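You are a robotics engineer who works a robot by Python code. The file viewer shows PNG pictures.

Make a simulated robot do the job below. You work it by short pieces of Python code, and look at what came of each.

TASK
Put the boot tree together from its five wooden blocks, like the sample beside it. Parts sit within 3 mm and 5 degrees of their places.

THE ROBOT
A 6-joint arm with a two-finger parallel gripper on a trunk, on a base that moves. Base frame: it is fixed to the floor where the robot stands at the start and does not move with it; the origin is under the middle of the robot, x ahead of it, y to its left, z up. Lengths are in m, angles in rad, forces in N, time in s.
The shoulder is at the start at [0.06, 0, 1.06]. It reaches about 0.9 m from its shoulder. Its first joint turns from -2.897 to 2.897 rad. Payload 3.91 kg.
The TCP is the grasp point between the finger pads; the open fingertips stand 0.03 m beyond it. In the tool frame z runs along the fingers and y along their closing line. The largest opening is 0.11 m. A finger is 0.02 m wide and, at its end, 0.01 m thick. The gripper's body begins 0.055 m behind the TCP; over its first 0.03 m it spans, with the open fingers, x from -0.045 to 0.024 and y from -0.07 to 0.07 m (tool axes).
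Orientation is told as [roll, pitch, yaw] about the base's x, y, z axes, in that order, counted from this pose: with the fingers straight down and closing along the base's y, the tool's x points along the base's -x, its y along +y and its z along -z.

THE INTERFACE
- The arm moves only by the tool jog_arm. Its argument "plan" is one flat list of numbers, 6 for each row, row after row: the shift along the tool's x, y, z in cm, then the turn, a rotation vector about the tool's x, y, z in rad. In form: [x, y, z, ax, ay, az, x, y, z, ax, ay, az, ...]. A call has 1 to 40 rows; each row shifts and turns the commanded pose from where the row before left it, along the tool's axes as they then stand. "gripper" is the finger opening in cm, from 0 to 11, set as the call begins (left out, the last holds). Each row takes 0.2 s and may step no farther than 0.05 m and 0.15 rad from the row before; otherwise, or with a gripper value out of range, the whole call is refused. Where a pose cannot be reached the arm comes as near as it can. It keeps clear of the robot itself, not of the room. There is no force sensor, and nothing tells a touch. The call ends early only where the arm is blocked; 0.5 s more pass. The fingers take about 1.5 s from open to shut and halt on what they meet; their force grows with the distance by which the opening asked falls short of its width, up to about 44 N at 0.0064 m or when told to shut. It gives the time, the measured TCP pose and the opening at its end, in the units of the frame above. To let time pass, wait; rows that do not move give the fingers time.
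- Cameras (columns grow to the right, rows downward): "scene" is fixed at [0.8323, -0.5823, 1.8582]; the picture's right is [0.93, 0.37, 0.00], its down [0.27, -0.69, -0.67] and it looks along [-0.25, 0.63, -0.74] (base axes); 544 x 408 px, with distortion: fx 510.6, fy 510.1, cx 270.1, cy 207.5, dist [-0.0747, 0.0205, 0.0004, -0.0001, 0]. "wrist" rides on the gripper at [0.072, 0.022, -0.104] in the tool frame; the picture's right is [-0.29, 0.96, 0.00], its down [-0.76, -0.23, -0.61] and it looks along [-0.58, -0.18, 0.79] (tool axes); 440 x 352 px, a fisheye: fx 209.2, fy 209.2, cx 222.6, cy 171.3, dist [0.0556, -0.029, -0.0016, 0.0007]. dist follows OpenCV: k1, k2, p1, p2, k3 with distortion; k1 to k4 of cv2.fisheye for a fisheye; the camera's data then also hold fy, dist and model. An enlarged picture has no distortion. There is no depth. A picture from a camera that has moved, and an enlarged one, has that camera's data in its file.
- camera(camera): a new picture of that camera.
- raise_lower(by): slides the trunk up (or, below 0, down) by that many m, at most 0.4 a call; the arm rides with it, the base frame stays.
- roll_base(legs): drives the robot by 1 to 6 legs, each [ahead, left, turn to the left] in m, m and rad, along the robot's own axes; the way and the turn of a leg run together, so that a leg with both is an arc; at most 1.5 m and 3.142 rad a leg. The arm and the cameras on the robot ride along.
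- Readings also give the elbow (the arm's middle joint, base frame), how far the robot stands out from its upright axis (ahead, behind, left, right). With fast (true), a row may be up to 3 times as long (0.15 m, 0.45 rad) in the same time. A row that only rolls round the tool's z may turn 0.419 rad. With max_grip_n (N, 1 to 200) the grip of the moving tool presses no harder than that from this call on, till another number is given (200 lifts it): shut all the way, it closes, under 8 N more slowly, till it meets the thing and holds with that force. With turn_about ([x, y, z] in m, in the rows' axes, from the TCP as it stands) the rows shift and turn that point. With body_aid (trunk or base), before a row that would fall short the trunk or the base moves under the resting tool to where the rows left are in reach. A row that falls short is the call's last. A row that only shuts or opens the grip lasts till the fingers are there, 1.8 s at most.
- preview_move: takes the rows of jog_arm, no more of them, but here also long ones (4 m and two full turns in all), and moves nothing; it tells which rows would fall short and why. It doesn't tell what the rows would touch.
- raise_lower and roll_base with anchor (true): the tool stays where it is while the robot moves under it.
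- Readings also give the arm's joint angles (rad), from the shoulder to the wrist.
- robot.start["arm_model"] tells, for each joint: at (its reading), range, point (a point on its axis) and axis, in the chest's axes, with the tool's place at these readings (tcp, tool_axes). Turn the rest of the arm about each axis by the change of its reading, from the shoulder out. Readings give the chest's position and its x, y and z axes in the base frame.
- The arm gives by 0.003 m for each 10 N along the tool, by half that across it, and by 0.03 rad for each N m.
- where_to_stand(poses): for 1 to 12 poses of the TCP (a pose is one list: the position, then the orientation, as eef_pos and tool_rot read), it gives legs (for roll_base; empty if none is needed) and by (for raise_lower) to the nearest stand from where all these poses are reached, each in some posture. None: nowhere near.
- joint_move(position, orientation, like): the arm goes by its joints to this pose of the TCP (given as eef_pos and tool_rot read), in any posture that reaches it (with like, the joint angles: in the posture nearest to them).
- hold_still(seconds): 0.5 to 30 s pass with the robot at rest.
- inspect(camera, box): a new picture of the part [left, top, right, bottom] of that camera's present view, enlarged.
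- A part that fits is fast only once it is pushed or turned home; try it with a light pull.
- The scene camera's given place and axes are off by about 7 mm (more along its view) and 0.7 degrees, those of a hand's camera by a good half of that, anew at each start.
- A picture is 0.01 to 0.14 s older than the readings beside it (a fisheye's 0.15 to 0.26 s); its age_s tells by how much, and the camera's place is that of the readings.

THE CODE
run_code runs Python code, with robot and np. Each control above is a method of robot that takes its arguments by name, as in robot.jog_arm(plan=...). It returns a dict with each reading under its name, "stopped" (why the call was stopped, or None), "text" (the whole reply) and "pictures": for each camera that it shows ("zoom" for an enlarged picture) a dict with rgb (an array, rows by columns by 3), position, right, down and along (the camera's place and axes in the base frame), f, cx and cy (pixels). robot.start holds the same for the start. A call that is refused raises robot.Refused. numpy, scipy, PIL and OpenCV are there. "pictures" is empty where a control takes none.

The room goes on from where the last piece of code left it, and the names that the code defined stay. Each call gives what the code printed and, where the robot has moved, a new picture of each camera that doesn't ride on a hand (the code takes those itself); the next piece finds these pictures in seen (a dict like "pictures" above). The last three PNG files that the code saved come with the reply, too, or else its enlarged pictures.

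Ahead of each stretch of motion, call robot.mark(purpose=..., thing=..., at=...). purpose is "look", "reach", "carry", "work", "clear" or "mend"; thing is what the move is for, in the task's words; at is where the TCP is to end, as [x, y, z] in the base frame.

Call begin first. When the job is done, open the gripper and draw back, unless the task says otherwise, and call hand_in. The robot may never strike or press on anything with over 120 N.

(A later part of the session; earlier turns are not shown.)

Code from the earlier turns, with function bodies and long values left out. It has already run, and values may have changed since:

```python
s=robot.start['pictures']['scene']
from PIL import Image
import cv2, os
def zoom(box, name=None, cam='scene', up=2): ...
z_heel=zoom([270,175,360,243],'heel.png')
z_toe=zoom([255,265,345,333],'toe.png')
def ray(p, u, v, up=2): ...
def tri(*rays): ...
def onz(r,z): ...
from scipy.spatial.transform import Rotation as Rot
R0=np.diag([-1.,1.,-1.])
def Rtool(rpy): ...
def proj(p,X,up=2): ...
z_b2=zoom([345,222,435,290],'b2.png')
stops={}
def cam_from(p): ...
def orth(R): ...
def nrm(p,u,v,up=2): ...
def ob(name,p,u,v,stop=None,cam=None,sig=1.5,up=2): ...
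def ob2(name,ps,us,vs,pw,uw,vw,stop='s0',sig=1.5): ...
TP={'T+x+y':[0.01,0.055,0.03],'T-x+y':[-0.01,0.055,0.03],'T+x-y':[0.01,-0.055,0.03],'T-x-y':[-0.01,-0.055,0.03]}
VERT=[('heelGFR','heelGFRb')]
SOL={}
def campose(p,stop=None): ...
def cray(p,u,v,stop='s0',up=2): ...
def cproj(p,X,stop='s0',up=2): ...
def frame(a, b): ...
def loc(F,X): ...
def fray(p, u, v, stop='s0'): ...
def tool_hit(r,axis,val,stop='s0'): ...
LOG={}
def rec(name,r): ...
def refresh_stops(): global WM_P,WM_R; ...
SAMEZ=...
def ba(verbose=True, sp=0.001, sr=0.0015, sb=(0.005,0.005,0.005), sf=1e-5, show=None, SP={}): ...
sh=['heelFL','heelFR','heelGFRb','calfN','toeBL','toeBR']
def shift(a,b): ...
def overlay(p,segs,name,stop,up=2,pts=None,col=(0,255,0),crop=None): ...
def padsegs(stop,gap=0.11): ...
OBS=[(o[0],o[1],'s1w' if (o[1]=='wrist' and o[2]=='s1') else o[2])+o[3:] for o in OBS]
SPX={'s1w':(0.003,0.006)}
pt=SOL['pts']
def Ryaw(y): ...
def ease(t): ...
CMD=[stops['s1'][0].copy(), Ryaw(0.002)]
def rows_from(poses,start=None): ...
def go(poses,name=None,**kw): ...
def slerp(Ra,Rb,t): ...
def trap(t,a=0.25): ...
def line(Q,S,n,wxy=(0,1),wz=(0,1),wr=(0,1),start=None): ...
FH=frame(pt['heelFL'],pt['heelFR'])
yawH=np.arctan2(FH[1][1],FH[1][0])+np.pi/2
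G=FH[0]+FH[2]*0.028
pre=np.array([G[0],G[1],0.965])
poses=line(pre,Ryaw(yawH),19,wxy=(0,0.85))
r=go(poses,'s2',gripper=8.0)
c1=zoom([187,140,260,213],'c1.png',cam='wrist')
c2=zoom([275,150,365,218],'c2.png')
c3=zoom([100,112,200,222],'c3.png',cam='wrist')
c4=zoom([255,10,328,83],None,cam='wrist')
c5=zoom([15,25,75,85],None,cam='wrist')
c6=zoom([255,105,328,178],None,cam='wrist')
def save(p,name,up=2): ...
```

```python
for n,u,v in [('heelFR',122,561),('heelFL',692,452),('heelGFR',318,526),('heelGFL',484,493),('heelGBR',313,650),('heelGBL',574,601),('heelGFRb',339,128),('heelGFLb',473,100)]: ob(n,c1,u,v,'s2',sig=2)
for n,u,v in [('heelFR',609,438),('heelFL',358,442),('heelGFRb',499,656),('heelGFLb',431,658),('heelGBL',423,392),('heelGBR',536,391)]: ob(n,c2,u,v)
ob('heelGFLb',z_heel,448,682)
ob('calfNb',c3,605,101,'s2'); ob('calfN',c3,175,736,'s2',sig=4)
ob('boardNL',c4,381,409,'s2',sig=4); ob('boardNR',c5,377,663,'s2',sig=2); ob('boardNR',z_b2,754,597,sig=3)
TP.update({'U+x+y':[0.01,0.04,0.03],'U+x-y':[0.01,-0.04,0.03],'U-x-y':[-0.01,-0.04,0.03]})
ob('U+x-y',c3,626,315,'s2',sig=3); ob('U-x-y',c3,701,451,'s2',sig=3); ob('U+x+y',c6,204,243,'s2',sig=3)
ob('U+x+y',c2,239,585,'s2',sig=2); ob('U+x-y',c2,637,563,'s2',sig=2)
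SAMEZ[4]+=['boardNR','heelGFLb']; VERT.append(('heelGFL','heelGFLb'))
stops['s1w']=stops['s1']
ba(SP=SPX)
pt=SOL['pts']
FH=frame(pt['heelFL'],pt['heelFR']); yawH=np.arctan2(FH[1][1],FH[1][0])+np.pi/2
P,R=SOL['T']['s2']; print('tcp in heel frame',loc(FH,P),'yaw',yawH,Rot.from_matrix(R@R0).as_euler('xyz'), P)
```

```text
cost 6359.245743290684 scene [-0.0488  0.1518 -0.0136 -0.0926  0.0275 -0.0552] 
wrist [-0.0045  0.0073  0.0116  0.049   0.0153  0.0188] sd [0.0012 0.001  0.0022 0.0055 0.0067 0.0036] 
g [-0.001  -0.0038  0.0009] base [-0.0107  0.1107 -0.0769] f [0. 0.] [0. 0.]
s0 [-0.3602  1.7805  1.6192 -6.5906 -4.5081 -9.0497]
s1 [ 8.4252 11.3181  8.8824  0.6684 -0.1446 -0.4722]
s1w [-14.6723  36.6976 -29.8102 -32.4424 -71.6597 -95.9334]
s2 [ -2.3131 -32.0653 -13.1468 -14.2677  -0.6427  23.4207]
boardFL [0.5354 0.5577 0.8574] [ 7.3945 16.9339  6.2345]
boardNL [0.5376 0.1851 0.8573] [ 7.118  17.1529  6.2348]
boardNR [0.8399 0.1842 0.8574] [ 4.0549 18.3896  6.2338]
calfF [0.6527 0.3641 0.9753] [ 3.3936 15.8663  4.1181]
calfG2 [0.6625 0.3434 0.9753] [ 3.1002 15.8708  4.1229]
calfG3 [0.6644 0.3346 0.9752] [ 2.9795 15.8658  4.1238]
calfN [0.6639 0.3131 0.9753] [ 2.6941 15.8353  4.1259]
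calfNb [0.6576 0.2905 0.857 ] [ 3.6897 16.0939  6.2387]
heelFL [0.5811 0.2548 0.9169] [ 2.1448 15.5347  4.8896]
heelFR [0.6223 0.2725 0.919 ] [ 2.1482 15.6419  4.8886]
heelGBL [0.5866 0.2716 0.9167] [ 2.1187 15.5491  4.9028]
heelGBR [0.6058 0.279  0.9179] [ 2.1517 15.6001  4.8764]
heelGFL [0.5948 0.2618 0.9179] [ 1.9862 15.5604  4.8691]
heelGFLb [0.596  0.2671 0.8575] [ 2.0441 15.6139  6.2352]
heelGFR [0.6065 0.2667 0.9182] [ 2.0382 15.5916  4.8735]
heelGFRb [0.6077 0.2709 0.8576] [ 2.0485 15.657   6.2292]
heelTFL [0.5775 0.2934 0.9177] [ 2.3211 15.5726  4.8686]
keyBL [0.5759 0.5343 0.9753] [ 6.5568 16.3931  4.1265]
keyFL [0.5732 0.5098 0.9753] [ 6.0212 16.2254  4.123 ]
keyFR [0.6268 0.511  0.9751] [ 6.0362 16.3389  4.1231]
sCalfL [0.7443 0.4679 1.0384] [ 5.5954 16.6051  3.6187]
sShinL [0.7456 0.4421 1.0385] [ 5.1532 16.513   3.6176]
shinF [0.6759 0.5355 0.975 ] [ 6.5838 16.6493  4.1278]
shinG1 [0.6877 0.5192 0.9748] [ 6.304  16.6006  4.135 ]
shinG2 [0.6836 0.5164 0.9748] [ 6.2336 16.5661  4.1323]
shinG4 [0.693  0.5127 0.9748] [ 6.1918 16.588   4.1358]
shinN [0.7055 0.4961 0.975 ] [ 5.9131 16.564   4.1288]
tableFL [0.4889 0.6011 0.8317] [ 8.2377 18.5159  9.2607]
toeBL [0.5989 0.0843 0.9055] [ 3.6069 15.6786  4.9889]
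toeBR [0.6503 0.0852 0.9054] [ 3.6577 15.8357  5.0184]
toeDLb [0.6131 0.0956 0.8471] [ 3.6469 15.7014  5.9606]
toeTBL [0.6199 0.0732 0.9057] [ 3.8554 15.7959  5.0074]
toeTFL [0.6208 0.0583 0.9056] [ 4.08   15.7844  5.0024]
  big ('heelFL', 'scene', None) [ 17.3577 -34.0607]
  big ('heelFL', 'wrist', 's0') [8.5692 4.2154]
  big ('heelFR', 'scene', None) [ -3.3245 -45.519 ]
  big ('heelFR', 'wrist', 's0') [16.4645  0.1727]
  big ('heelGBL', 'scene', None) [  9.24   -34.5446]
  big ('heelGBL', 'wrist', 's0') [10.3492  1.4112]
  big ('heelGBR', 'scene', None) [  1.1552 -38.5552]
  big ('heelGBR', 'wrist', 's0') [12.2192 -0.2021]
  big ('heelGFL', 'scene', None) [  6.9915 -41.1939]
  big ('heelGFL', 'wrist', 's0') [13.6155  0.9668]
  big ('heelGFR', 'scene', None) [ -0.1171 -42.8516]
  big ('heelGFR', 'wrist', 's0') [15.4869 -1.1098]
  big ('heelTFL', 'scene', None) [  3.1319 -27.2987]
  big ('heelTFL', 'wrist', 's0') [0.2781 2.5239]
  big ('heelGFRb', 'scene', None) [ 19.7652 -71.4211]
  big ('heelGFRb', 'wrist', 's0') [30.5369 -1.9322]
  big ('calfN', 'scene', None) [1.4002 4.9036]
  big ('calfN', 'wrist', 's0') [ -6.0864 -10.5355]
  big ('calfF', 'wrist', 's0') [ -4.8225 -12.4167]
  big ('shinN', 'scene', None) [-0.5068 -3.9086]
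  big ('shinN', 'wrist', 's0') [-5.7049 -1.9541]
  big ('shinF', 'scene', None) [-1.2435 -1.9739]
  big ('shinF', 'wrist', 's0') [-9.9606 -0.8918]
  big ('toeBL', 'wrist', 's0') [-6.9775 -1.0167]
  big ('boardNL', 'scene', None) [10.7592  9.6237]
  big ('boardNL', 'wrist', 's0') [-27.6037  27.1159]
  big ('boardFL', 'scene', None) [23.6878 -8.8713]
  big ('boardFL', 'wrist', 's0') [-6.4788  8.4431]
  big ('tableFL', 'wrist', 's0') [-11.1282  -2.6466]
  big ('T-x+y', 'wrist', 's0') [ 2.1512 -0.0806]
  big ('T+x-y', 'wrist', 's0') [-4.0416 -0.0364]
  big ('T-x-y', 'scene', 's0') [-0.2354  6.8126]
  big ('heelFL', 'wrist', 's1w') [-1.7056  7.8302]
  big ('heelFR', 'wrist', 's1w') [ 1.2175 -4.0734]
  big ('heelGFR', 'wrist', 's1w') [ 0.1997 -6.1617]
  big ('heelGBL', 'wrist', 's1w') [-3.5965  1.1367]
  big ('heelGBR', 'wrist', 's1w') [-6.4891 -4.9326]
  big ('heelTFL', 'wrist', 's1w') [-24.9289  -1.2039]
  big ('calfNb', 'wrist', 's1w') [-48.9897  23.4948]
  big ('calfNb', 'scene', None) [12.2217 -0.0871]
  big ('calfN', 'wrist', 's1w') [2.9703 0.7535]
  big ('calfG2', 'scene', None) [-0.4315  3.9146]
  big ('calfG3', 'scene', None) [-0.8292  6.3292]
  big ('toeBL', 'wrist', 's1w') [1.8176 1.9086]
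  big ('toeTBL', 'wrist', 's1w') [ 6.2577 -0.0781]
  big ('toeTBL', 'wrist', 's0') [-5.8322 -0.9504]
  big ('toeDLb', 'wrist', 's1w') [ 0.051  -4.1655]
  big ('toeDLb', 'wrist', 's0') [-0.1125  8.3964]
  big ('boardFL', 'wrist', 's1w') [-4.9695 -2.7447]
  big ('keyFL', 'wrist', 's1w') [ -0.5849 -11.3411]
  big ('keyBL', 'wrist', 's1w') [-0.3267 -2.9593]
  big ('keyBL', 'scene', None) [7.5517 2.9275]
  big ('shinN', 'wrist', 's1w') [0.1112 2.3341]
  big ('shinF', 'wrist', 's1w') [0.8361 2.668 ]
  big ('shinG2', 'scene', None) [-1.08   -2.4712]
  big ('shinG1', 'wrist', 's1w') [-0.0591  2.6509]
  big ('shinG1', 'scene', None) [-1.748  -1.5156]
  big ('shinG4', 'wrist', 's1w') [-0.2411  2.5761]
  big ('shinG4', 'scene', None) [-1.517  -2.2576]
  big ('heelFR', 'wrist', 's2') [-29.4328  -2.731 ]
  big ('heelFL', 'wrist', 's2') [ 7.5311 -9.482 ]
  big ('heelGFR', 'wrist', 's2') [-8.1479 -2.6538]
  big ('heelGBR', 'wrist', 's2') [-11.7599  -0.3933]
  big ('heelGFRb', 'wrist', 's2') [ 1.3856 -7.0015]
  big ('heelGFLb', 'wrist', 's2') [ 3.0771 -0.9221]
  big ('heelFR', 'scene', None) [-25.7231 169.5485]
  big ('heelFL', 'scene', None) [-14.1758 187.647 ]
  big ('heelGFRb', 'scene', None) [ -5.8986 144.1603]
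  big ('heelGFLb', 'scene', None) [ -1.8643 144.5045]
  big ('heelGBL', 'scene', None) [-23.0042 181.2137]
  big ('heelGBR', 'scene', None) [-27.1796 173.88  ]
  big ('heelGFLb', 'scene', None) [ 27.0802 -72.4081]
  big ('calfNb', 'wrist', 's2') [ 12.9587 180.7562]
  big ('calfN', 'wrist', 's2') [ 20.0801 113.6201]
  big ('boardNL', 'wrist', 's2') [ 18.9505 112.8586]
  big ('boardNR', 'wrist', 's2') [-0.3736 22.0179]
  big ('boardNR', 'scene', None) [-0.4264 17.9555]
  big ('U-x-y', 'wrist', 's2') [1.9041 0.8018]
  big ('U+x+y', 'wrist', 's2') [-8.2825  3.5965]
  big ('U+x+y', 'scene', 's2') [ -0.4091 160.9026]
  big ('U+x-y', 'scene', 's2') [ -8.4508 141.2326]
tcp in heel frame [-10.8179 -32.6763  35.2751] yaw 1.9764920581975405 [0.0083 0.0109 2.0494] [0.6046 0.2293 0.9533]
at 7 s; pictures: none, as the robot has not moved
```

```python
i0=[i for i,o in enumerate(OBS) if o[0]=='heelFR' and o[2]=='s2'][0]
for i in range(i0,i0+14): OBS[i]=('h2'+OBS[i][0][4:],)+OBS[i][1:]
print([o[0] for o in OBS[i0-1:i0+16]])
SAMEZ[0]+=['h2FL','h2FR','h2GBL','h2GBR']; SAMEZ[4]+=['h2GFRb','h2GFLb']
ba(SP=SPX)
pt=SOL['pts']
FH=frame(pt['h2FL'],pt['h2FR']); yawH=np.arctan2(FH[1][1],FH[1][0])+np.pi/2
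P,R=SOL['T']['s2']; print('tcp in heel frame',loc(FH,P),'yaw',yawH,Rot.from_matrix(R@R0).as_euler('xyz'), P)
A=s['rgb'].astype(int); B=seen['scene']['rgb'].astype(int)
im=np.hstack([A[90:380,250:450],B[90:380,250:450],np.clip(np.abs(A-B)*4,0,255)[90:380,250:450]]).astype(np.uint8)
Image.fromarray(im).resize((1500,725),Image.BICUBIC).save('d.png')
```

```text
['T-x+y', 'h2FR', 'h2FL', 'h2GFR', 'h2GFL', 'h2GBR', 'h2GBL', 'h2GFRb', 'h2GFLb', 'h2FR', 'h2FL', 'h2GFRb', 'h2GFLb', 'h2GBL', 'h2GBR', 'heelGFLb', 'calfNb']
cost 34.45125487798344 scene [ 0.0008 -0.0038 -0.0116 -0.0009 -0.0012  0.0009] 
wrist [ 0.0051  0.0016 -0.0028  0.0033  0.0007 -0.0006] sd [0.0005 0.0004 0.0011 0.0015 0.0018 0.002 ] 
g [-0.0002  0.0007  0.    ] base [0.0006 0.     0.0011] f [ 0. -0.] [0. 0.]
s0 [ 0.0238  0.0001  0.0538 -0.1493 -0.3179  0.0993]
s1 [ 0.2261  0.1092  0.0686  0.0162 -0.0511  0.0056]
s1w [-2.6504 -6.134   0.5154 -1.2046 -1.4027 -0.1868]
s2 [-0.0009  0.4819  0.0528 -0.5174  0.2804 -0.1676]
boardFL [0.5043 0.5953 0.8284] [1.2385 1.8514 1.7262]
boardNL [0.5459 0.1698 0.8284] [0.9215 1.036  1.7196]
boardNR [0.882  0.203  0.8284] [1.5457 1.2768 1.7187]
calfF [0.6659 0.3537 0.9783] [0.8524 1.1157 1.3961]
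calfG2 [0.6779 0.3317 0.9783] [0.8581 1.09   1.3936]
calfG3 [0.6805 0.322  0.9784] [0.8616 1.0826 1.3953]
calfN [0.6811 0.2969 0.9783] [0.8567 1.0469 1.3897]
calfNb [0.6735 0.2973 0.8285] [0.8809 1.0316 1.7194]
h2FL [0.5733 0.3197 0.8983] [0.7852 1.0508 1.5274]
h2FR [0.6235 0.3413 0.8983] [0.7982 1.1078 1.5276]
h2GBL [0.5805 0.3396 0.8983] [0.7995 1.1    1.5279]
h2GBR [0.6042 0.3497 0.8983] [0.7918 1.1371 1.528 ]
h2GFLb [0.5913 0.3276 0.8284] [0.8093 1.074  1.7255]
h2GFRb [0.6058 0.3338 0.8284] [0.8129 1.0901 1.7257]
heelFL [0.5955 0.225  0.8983] [0.794  0.9879 1.5214]
heelFR [0.6449 0.2489 0.8981] [0.8289 1.0004 1.523 ]
heelGBL [0.6021 0.2449 0.8982] [0.7911 0.9854 1.5217]
heelGBR [0.6252 0.256  0.8982] [0.807  0.9965 1.522 ]
heelGFL [0.6131 0.2335 0.8982] [0.7979 0.9877 1.5214]
heelGFR [0.6275 0.2404 0.8982] [0.808  0.9869 1.5208]
heelGFRb [0.6274 0.2404 0.8284] [0.8303 1.0035 1.719 ]
heelTFL [0.5914 0.2736 0.8984] [0.7781 0.9945 1.5253]
keyBL [0.5635 0.5529 0.9783] [1.0392 1.6197 1.4055]
keyFL [0.5663 0.522  0.9783] [0.977  1.5174 1.4048]
keyFR [0.625  0.5283 0.9783] [1.0247 1.5565 1.4055]
sCalfL [0.7561 0.4813 1.0482] [1.1419 1.6255 1.4432]
sShinL [0.7593 0.4502 1.0482] [1.1174 1.5457 1.4422]
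shinF [0.6779 0.5629 0.9783] [1.1101 1.6649 1.4066]
shinG1 [0.6925 0.5437 0.9783] [1.0993 1.6053 1.4066]
shinG2 [0.6882 0.5397 0.9783] [1.0866 1.5896 1.4064]
shinG4 [0.6989 0.536  0.9783] [1.0983 1.5836 1.4064]
shinN [0.7137 0.5166 0.9783] [1.1011 1.5408 1.4058]
tableFL [0.4695 0.6398 0.8194] [1.6436 4.272  3.9284]
toeBL [0.6307 0.0437 0.8897] [1.0029 1.2471 1.5572]
toeBR [0.6852 0.0487 0.8897] [1.0653 1.268  1.5643]
toeDLb [0.6448 0.0598 0.821 ] [1.1304 1.246  1.9155]
toeTBL [0.6545 0.0338 0.8897] [1.0774 1.293  1.5677]
toeTFL [0.6557 0.0161 0.8897] [1.0741 1.33   1.5637]
  big ('h2GBL', 'scene', None) [-2.2193 -0.2929]
tcp in heel frame [-19.1516 -66.4254  68.1894] yaw 1.9754248393202856 [ 0.003  -0.0018  2.0258] [0.6069 0.2619 0.9665]
at 7 s; pictures: d.png
```

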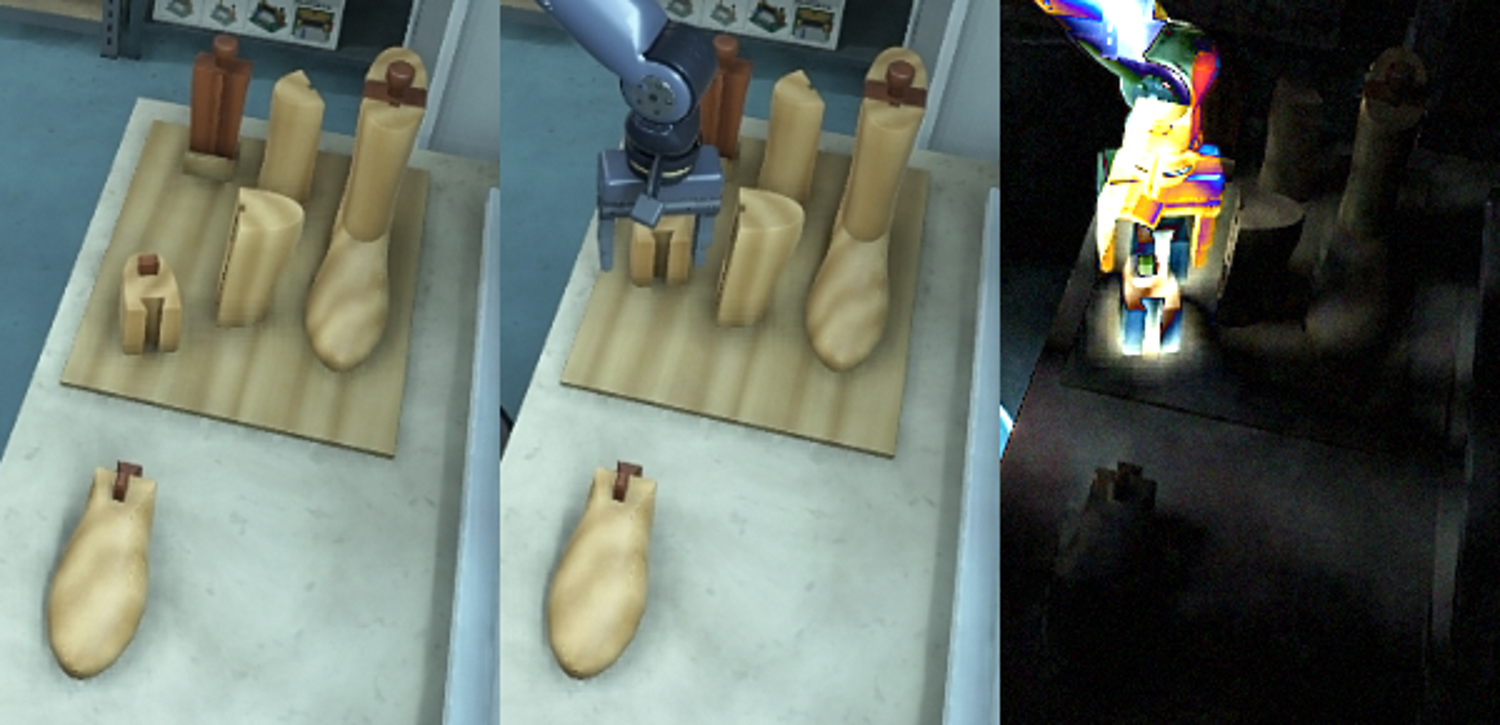

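```python
CMD[0]=SOL['T']['s2'][0].copy(); CMD[1]=Ryaw(2.0258)
G=FH[0]+FH[2]*0.028; G[2]=FH[0][2]-0.015
poses=line(G,Ryaw(yawH),9,wxy=(0,0.62),wz=(0.35,1),wr=(0,0.6))
for Q,S in poses: print(loc(FH,Q))
robot.mark(purpose='reach',thing='heel block',at=[float(v) for v in G])
r=go(poses,'s3')
d1=zoom([150,70,290,210],'d1.png',cam='wrist')
d2=zoom([270,145,360,213],'d2.png')
```

```text
[-17.5114 -58.3384  68.1894]
[-13.191  -37.0373  68.1894]
[ -8.6148 -14.4745  68.1894]
[-4.0385  8.0883 63.506 ]
[-0.5518 25.2795 46.9773]
[-0.     28.     28.0167]
[-0.     28.      9.0562]
[-0.     28.     -8.5178]
[ -0.  28. -15.]
t 9.0 cmd [0.5874 0.3562 0.8833] err mm [0.5283 1.2666 0.3383] rot err [ 1.32    7.0893 -1.4128] stopped None
s3 None P [0.5879 0.3575 0.8836] rot [0.006, -0.004, 1.974] gap 0.0799 q [-0.18, 0.648, 0.0, 1.812, 0.003, 0.686, -1.794]
 cam in tool [ 0.0721  0.0239 -0.1036] [0.0024 0.003  0.0002]
at 9 s; pictures: scene, d1.png, d2.png
```

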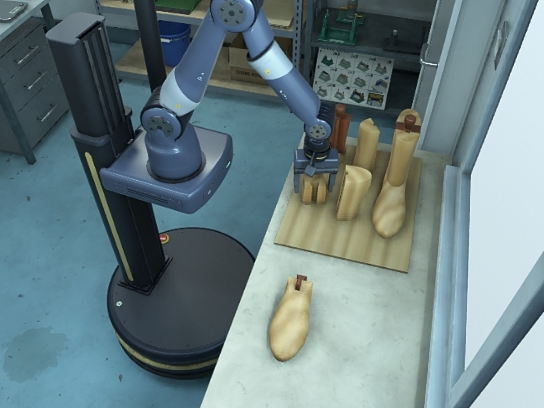

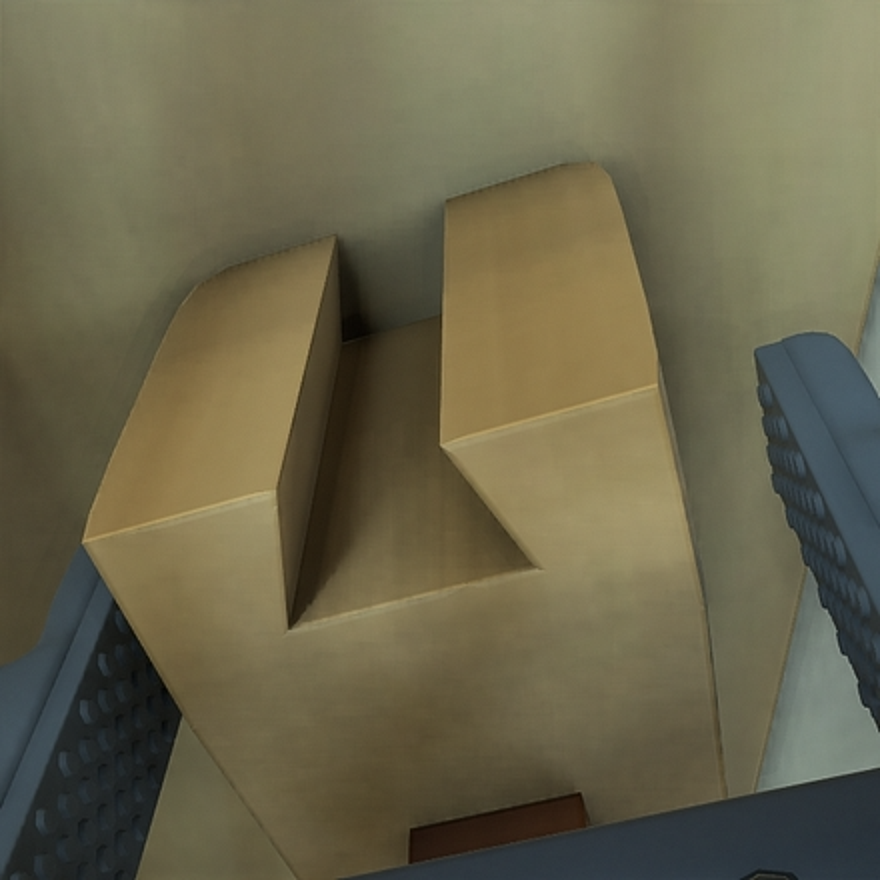

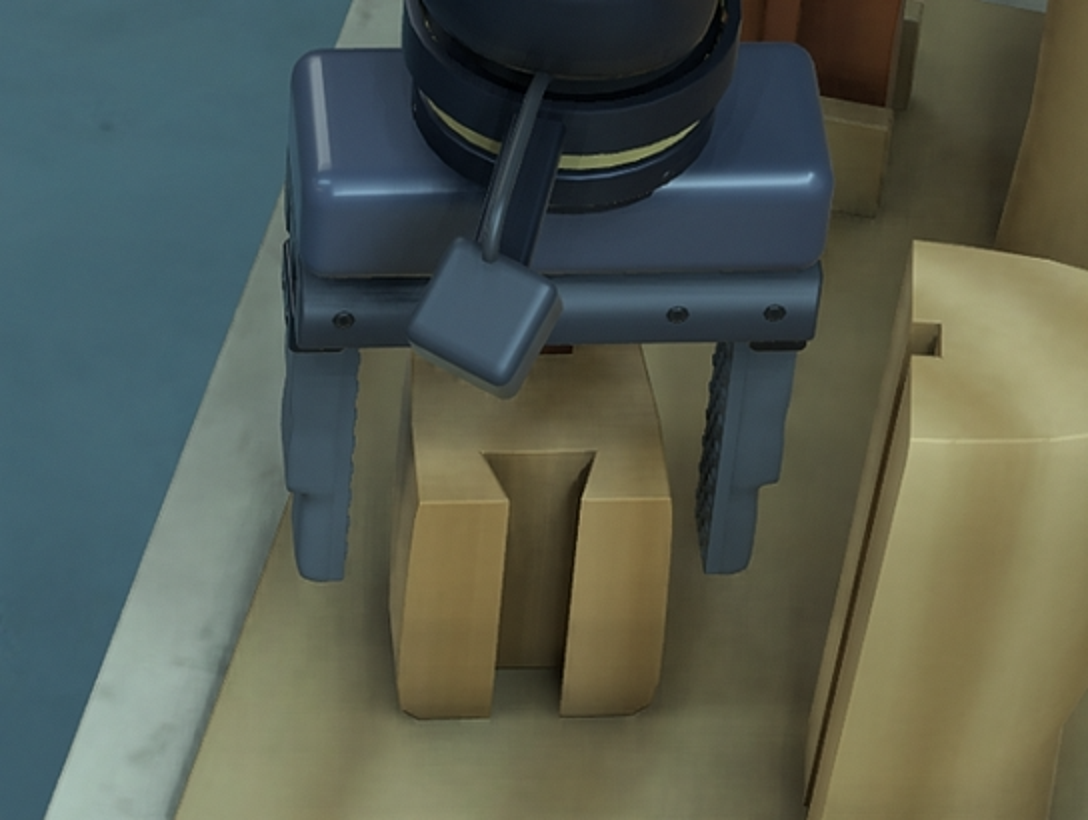

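```python
for n,u,v in [('h2FR',84,541),('h2FL',658,384),('h2GFR',276,491),('h2GFL',441,445),('h2GBR',288,630),('h2GBL',542,568),('h2GFRb',336,235),('h2GFLb',445,200)]: ob(n,d1,u,v,'s3',sig=2)
ob('U+x+y',d1,754,350,'s3',sig=2); ob('U+x+y',d2,343,580,'s3',sig=2); ob('U+x-y',d2,705,573,'s3',sig=2)
ba(SP=SPX,show=['h2FL','h2FR','toeBL','toeBR'])
pt=SOL['pts']; FH=frame(pt['h2FL'],pt['h2FR'])
P,R=SOL['T']['s3']; print('tcp in heel frame',loc(FH,P),np.arctan2(FH[1][1],FH[1][0])+np.pi/2,Rot.from_matrix(R@R0).as_euler('xyz'), P)
for n,(u,v) in dict(TL=(581,793),TR=(410,829)).items(): print(n,loc(FH,onz(cray(d1,u,v,'s3'),FH[0][2])))
for n in ('h2FL','h2FR','h2GFL','h2GFR','h2GBL','h2GBR','h2GFLb','h2GFRb'): print(n,loc(FH,pt[n]))
r=go([(CMD[0],CMD[1])]*1,'s4',gripper=0)
e1=zoom([150,70,290,210],'e1.png',cam='wrist')
e2=zoom([270,145,360,213],'e2.png')
```

```text
cost 41.45106446975352 scene [ 0.0018 -0.0053 -0.012  -0.0005 -0.0002  0.0007] 
wrist [ 0.005   0.0018 -0.0034  0.003   0.002  -0.    ] sd [0.0004 0.0003 0.0011 0.0015 0.0017 0.0019] 
g [-0.0002  0.0009  0.0001] base [ 0.0009 -0.001   0.0013] f [0. 0.] [0. 0.]
s0 [ 0.0356 -0.0405  0.1918 -0.3645 -0.8134  0.1541]
s1 [ 0.374  -0.1348 -0.3219 -0.0488 -0.0584 -0.0149]
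s1w [-2.1978 -6.9764  0.2997 -0.9799 -2.7388  0.2445]
s2 [ 0.1715  0.193  -0.6052 -0.604   0.6045 -0.3486]
s3 [-0.4033  0.655   1.0206 -0.5667 -0.3171 -0.0253]
h2FL [0.5736 0.319  0.8983] [0.6375 0.7747 1.3342]
h2FR [0.6237 0.3403 0.8983] [0.6503 0.8154 1.3322]
toeBL [0.6309 0.0427 0.8896] [0.9219 1.1231 1.3734]
toeBR [0.6853 0.0478 0.8897] [0.9733 1.1436 1.3811]
  big ('boardNL', 'wrist', 's0') [1.4276 1.4452]
  big ('h2GBL', 'scene', None) [-2.1974  0.0406]
tcp in heel frame [ -0.0067  30.5032 -13.8423] 1.973742920499519 [ 0.005  -0.0022  1.9739] [0.5867 0.3577 0.8844]
TL [-9.6626 45.3838  0.    ]
TR [10.1237 45.2668  0.    ]
h2FL [-27.2281   0.      -0.0062]
h2FR [27.2281  0.      0.0062]
h2GFL [-7.7312  0.0615  0.0891]
h2GFR [8.0649 0.1768 0.1057]
h2GBL [-12.9149  15.3328   0.0026]
h2GBR [12.8235 15.2391  0.0294]
h2GFLb [ -7.6413   0.1    -69.83  ]
h2GFRb [  8.1097   0.1519 -69.8279]
t 10.1 cmd [0.5874 0.3562 0.8833] err mm [0.2283 1.4666 0.5383] rot err [ 1.32    7.0893 -1.4128] stopped None
s4 None P [0.5876 0.3577 0.8838] rot [0.006, -0.004, 1.974] gap 0.0564 q [-0.182, 0.646, 0.0, 1.812, 0.002, 0.686, -1.791]
 cam in tool [ 0.0719  0.024  -0.1036] [0.0017 0.0033 0.0011]
at 10 s; pictures: scene, e1.png, e2.png
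```

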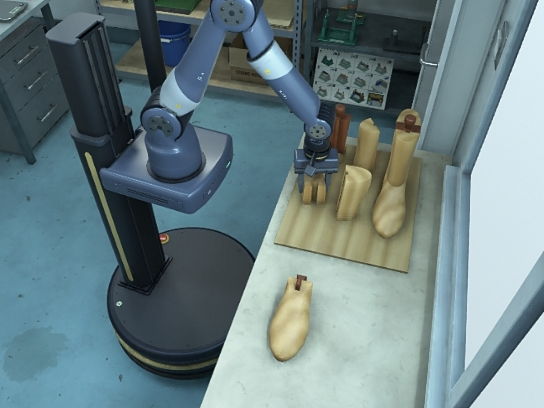

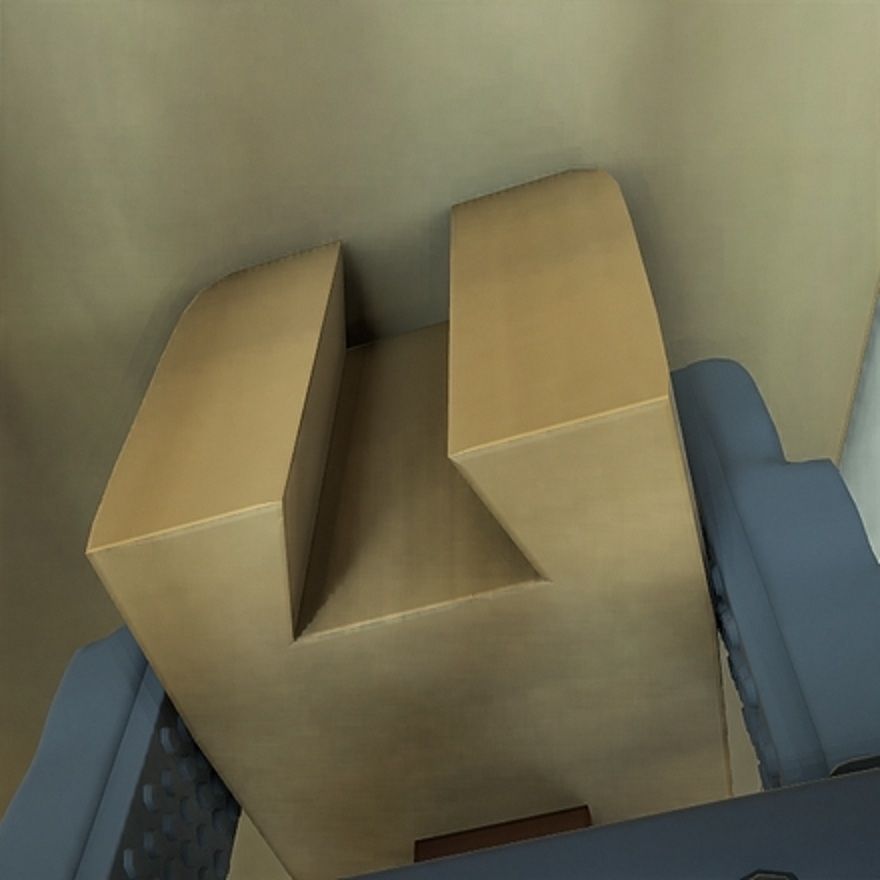

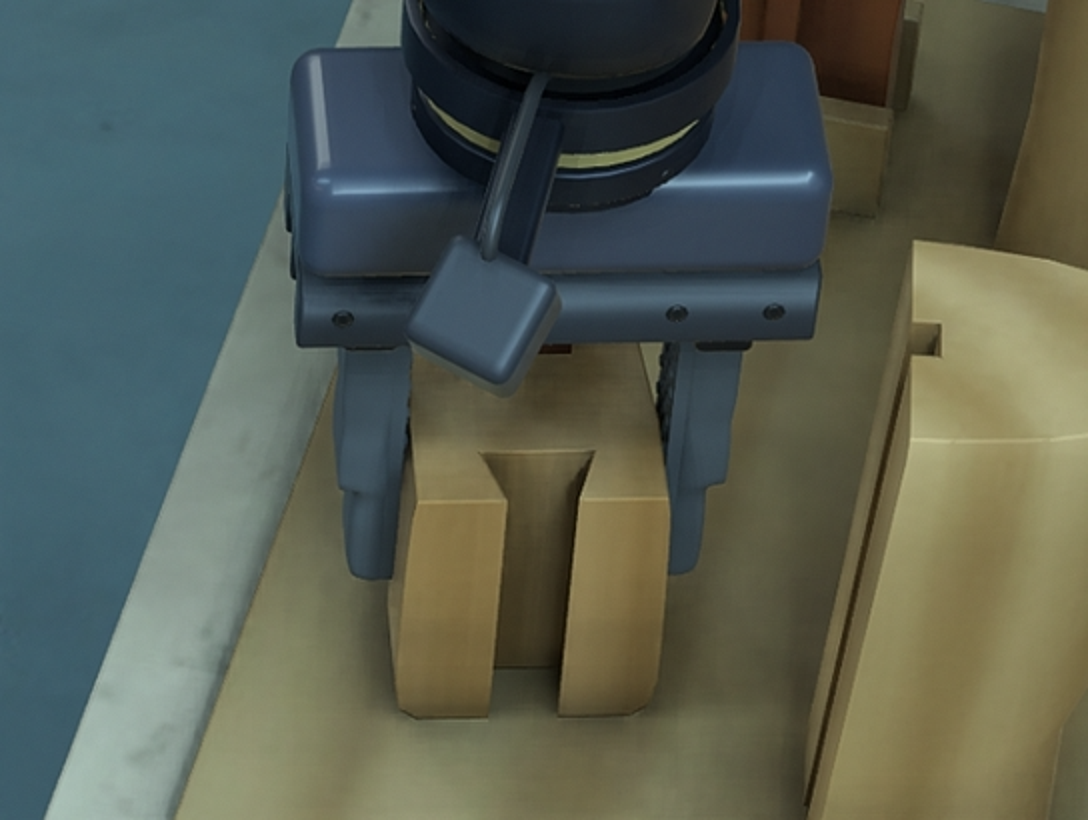

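```python
def rounded(way,rad=0.04,ds=0.001):
    # polyline with rounded corners, densely sampled
    W=[np.array(w,float) for w in way]; out=[W[0]]
    for i in range(1,len(W)-1):
        a,b,c=W[i-1],W[i],W[i+1]
        la=np.linalg.norm(b-a); lc=np.linalg.norm(c-b); rr=rad[i-1] if hasattr(rad,'__len__') else rad
        ra=min(rr,la*(0.9 if i==1 else 0.5)); rc=min(rr,lc*(0.9 if i==len(W)-2 else 0.5))
        p=b+(a-b)/la*ra; q=b+(c-b)/lc*rc
        for t in np.linspace(0,1,30): out.append((1-t)**2*p+2*t*(1-t)*b+t*t*q)
    out.append(W[-1]); return np.array(out)
def path(way,S,n,rad=0.04,wr=(0.15,0.85),a=0.3):
    X=rounded([CMD[0]]+list(way),rad); L=np.r_[0,np.cumsum(np.linalg.norm(np.diff(X,axis=0),axis=1))]
    out=[]
    for i in range(1,n+1):
        t=i/n; l=trap(t,a)*L[-1]
        out.append((np.array([np.interp(l,L,X[:,k]) for k in range(3)]), slerp(CMD[1],S,trap((t-wr[0])/(wr[1]-wr[0])))))
    return out
FT=frame(pt['toeBL'],pt['toeBR']); yawT=np.arctan2(FT[1][1],FT[1][0])+np.pi/2; print(FT,yawT)
def at(F,u,n,z): return F[0]+F[1]*u/1000+F[2]*n/1000+np.array([0,0,z/1000])
H=at(FT,0,31.5,12+70-14)
poses=path([CMD[0]+[0,0,0.08],[0.60,0.24,0.97],H],Ryaw(yawT),15,rad=[0.05,0.08])
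for Q,S in poses: print(Q)
print(robot.preview_move(plan=rows_from(poses))['text'])
robot.mark(purpose='carry',thing='heel block',at=[float(v) for v in H])
r=go(poses+[poses[-1]],'s5')
f1=zoom([150,70,290,210],'f1.png',cam='wrist')
f2=zoom([258,225,348,293],'f2.png')
Image.fromarray(LOG['s5']['w']['rgb']).resize((880,704),Image.BICUBIC).save('w.png')
```

```text
(array([0.6581, 0.0452, 0.8897]), array([0.9958, 0.0918, 0.    ]), array([-0.0918,  0.9958,  0.    ])) 1.6627196733498932
[0.5874 0.3562 0.887 ]
[0.5874 0.3562 0.8981]
[0.5874 0.3562 0.9168]
[0.588  0.3504 0.942 ]
[0.5906 0.3264 0.9625]
[0.5942 0.2935 0.9669]
[0.5994 0.2604 0.9678]
[0.6067 0.2278 0.9676]
[0.6156 0.1955 0.9663]
[0.6258 0.1636 0.9642]
[0.6362 0.1329 0.9619]
[0.6445 0.1083 0.96  ]
[0.6505 0.0907 0.9587]
[0.654  0.0801 0.9579]
[0.6552 0.0766 0.9577]
every row is in reach
t 13.6 cmd [0.6552 0.0766 0.9577] err mm [-0.106  -0.8075 -1.4573] rot err [-4.2589  2.6196  0.2743] stopped None
s5 None P [0.6551 0.0758 0.9562] rot [0.003, 0.004, 1.663] gap 0.0564 q [0.443, 0.712, 0.0, 1.377, -0.005, 1.052, -2.101]
 cam in tool [ 0.0721  0.0222 -0.1052] [-0.0018 -0.0014 -0.0029]
at 14 s; pictures: scene, f1.png, f2.png, w.png
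```

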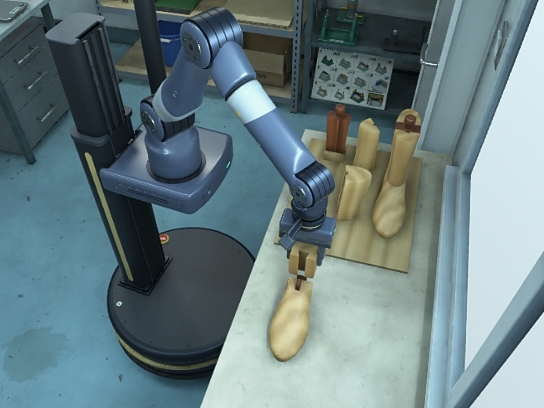

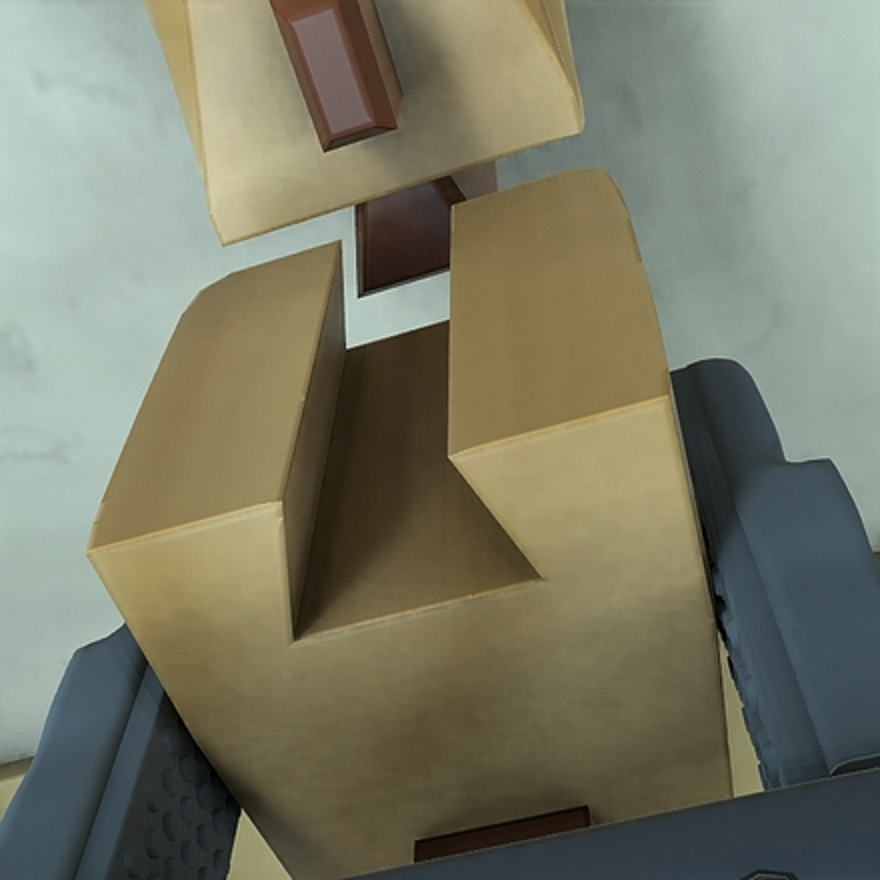

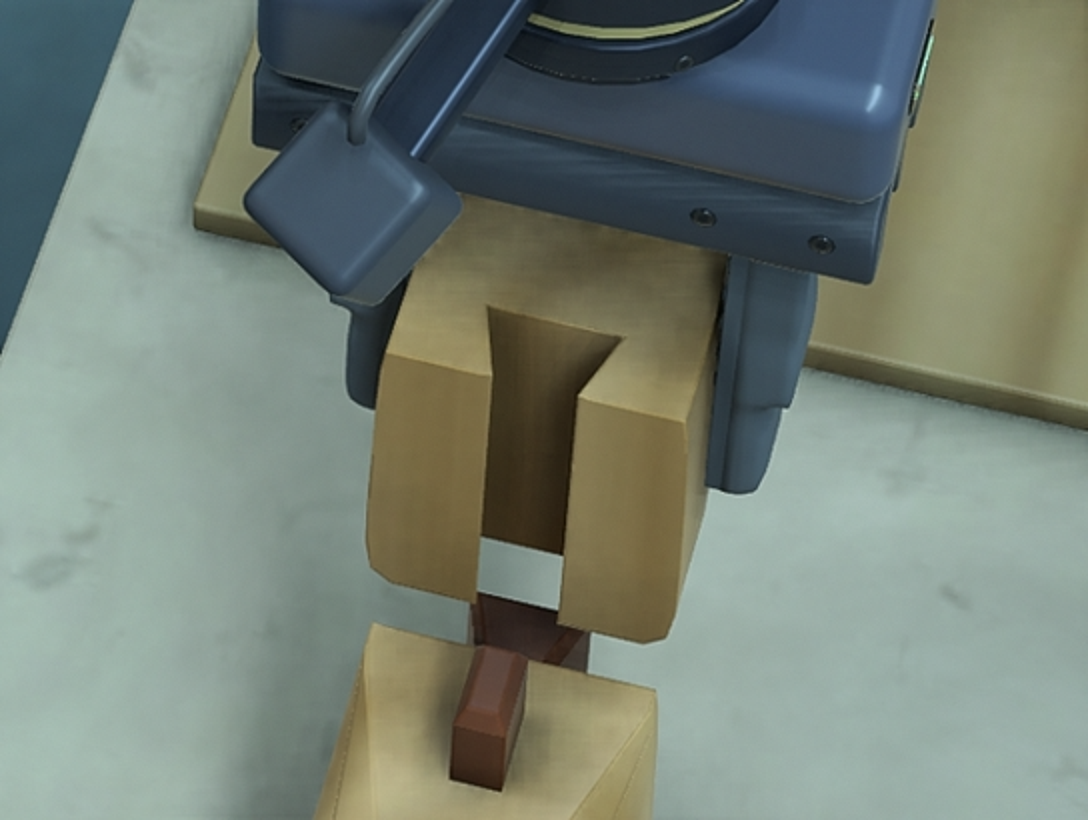

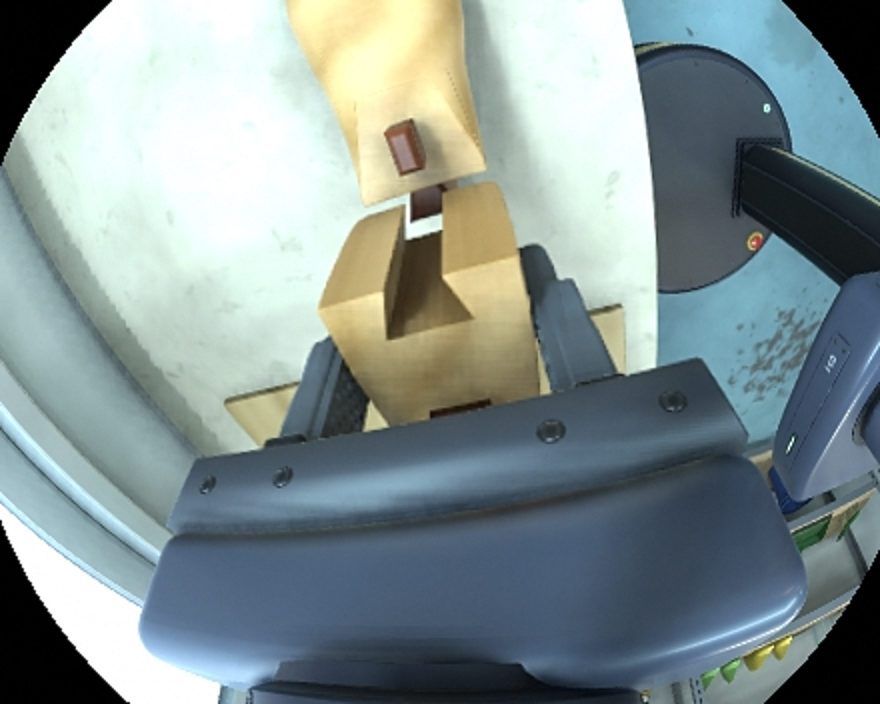

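```python
f3=zoom([172,50,252,130],'f3.png',cam='wrist')
f4=zoom([265,255,335,308],'f4.png')
f5=zoom([100,140,330,215],'f5.png',cam='wrist')
```

```text
at 14 s; pictures: f3.png, f4.png, f5.png
```

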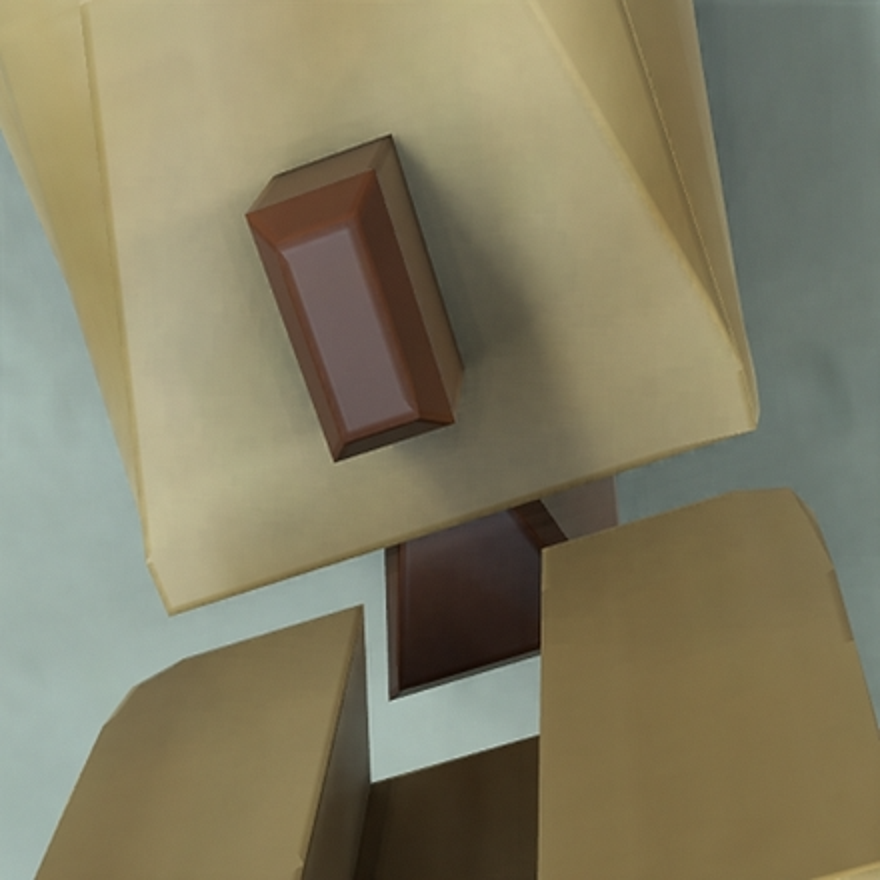

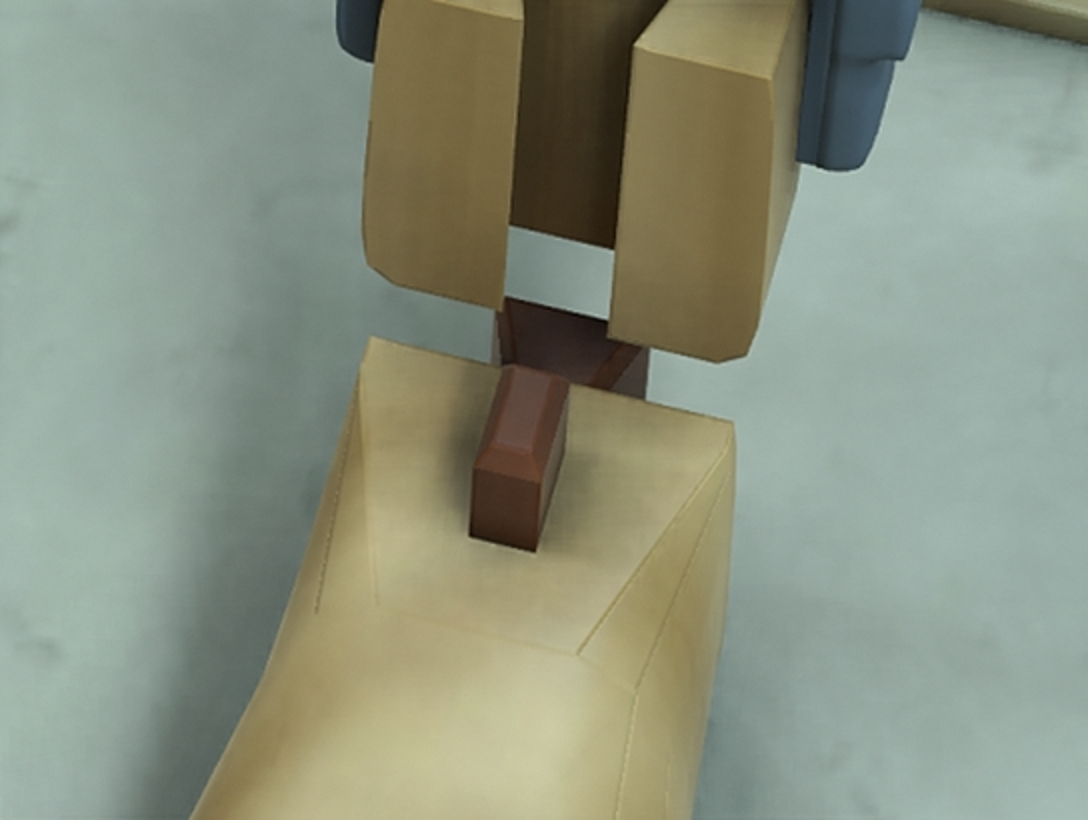

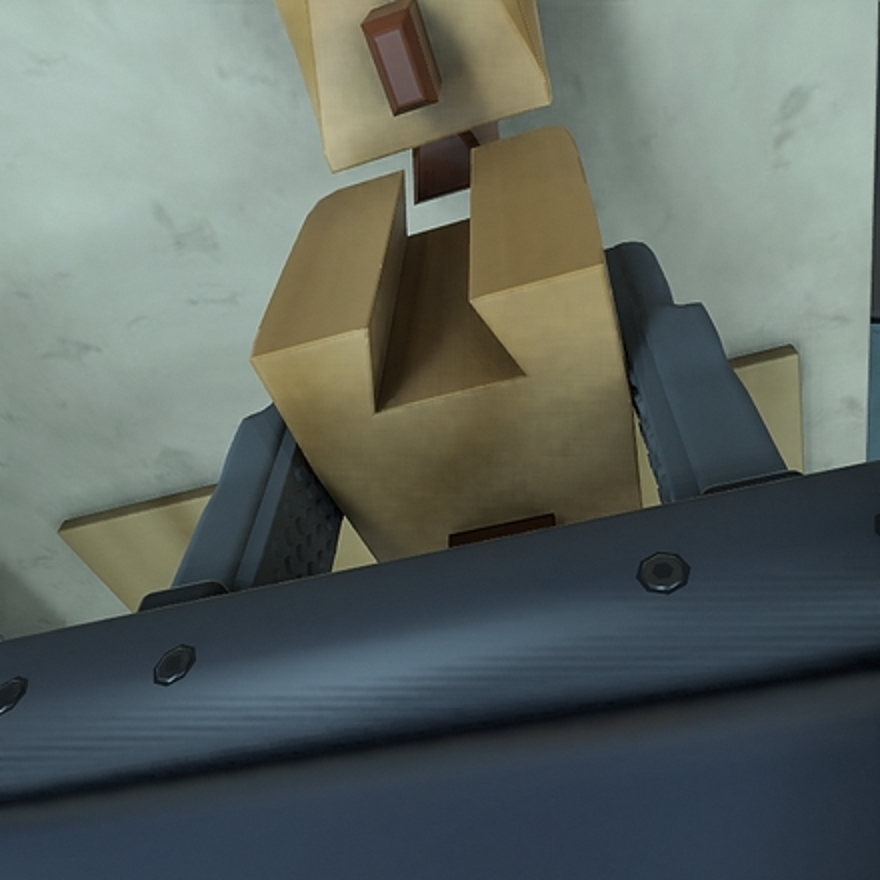

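```python
for n,u,v in [('h5FR',87,552),('h5FL',669,396),('h5GFR',282,502),('h5GFL',449,457),('h5GBR',293,641),('h5GBL',543,579)]: ob(n,f1,u,v,'s5',sig=2)
for n,u,v in [('h5GFRb',362,605),('h5GFLb',543,548),('toeBR',169,615),('toeBL',757,430),('toeTFL',392,134),('toeTFR',274,176),('toeTBL',466,369),('tsFL',374,169),('tsFR',246,215),('dtR',389,700)]: ob(n,f3,u,v,'s5',sig=2)
for n,u,v in [('h5FR',686,421),('h5FL',387,353),('h5GFR',580,395),('h5GFL',491,376),('h5GBR',624,337),('h5GBL',487,305),('h5GFRb',558,624),('h5GFLb',475,603)]: ob(n,f2,u,v)
for n,u,v in [('h5GFRb',607,337),('h5GFLb',502,311),('toeBR',734,422),('toeBL',371,337),('toeTFL',469,536),('toeTFR',536,552),('tsFL',473,469),('tsFR',540,483)]: ob(n,f4,u,v)
ob('dtR',z_toe,627,139)
ob('boardNR',f5,59,531,'s5',sig=2); ob('boardNL',f5,798,354,'s5',sig=2)
SAMEZ[3]+=['toeTFR']
ba(SP=SPX,show=['toeBL','toeBR'])
pt=SOL['pts']; FT=frame(pt['toeBL'],pt['toeBR']); yawT=np.arctan2(FT[1][1],FT[1][0])+np.pi/2; print(yawT)
for n in pt:
    if n[:2] in('h5','to','ts','dt'): print(n,loc(FT,pt[n]))
P,R=SOL['T']['s5']; print('tcp',loc(FT,P),Rot.from_matrix(R@R0).as_euler('xyz'), P,CMD[0])
```

```text
cost 45.94125322834434 scene [ 0.0017 -0.0051 -0.0117 -0.0009 -0.0002  0.0005] 
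wrist [ 0.0051  0.0019 -0.0034  0.0033  0.0015  0.0005] sd [0.0004 0.0003 0.0011 0.0013 0.0016 0.0018] 
g [-0.0002  0.0009  0.0001] base [ 0.0007 -0.0009  0.0013] f [0. 0.] [0. 0.]
s0 [ 0.0261 -0.0342  0.0764 -0.4071 -0.59    0.1494]
s1 [ 0.3315 -0.1729 -0.3577 -0.0557 -0.0552 -0.0104]
s1w [-2.3466 -6.6798  0.1119 -1.2749 -2.7949 -0.3258]
s2 [ 0.0799  0.1804 -0.8278 -0.7453  0.7155 -0.3179]
s3 [-0.4682  0.7093  0.8048 -0.5761 -0.2761 -0.0258]
s4 [ 0.  0. -0.  0.  0.  0.]
s5 [ 0.2214 -0.0152  0.5322  0.3195 -0.1559 -0.0814]
toeBL [0.6307 0.0427 0.8895] [0.6785 0.7905 1.2708]
toeBR [0.6851 0.0478 0.8896] [0.7104 0.8029 1.2773]
  big ('boardNL', 'wrist', 's0') [1.3125 1.5477]
  big ('h2GBL', 'scene', None) [-2.2401  0.0297]
  big ('U+x+y', 'scene', 's3') [-0.4834 -1.9921]
1.6639379141387294
dtR [11.7338 14.6917 -4.0337]
h5FL [-27.7378   2.1163  80.7168]
h5FR [27.2562  1.1211 82.3565]
h5GBL [-12.7767  16.2577  82.5297]
h5GBR [12.5368 16.0954 82.6894]
h5GFL [-8.1368  1.1785 82.6303]
h5GFLb [-8.1646  0.363  13.416 ]
h5GFR [ 7.8726  1.5126 82.1852]
h5GFRb [ 7.6876  0.4782 13.0599]
toeBL [-27.3632   0.      -0.0534]
toeBR [27.3632  0.      0.0534]
toeDLb [-11.9318  14.7796 -68.7164]
toeTBL [ -4.9752 -11.8717   0.1493]
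toeTFL [ -4.9278 -29.8341   0.0964]
toeTFR [  5.071  -29.8394   0.116 ]
tsFL [ -4.8158 -29.8107  17.4358]
tsFR [  4.994  -29.8228  18.0363]
tcp [ 0.089  30.6716 67.7915] [0.0036 0.0031 1.6641] [0.6551 0.0758 0.9574] [0.6552 0.0766 0.9577]
at 14 s; pictures: none, as the robot has not moved
```

```python
Q=CMD[0]+FT[1]*0.0002+np.array([0,0,-0.025])
robot.mark(purpose='carry',thing='heel block',at=[float(v) for v in Q+[0,0,-0.058]])
r=go(line(Q,CMD[1],5,wxy=(0,0.4)),'s6')
g1=zoom([150,50,290,190],'g1.png',cam='wrist')
g2=zoom([258,245,348,313],'g2.png')
```

```text
t 14.8 cmd [0.6554 0.0766 0.9327] err mm [ 0.4948  0.6739 -1.7573] rot err [-4.2589  2.6196  0.2743] stopped None
s6 None P [0.6559 0.0773 0.9309] rot [0.003, 0.004, 1.663] gap 0.0564 q [0.442, 0.75, 0.0, 1.4, -0.005, 0.991, -2.1]
 cam in tool [ 0.0723  0.0217 -0.1034] [-0.001  -0.0019 -0.002 ]
at 15 s; pictures: scene, g1.png, g2.png
```

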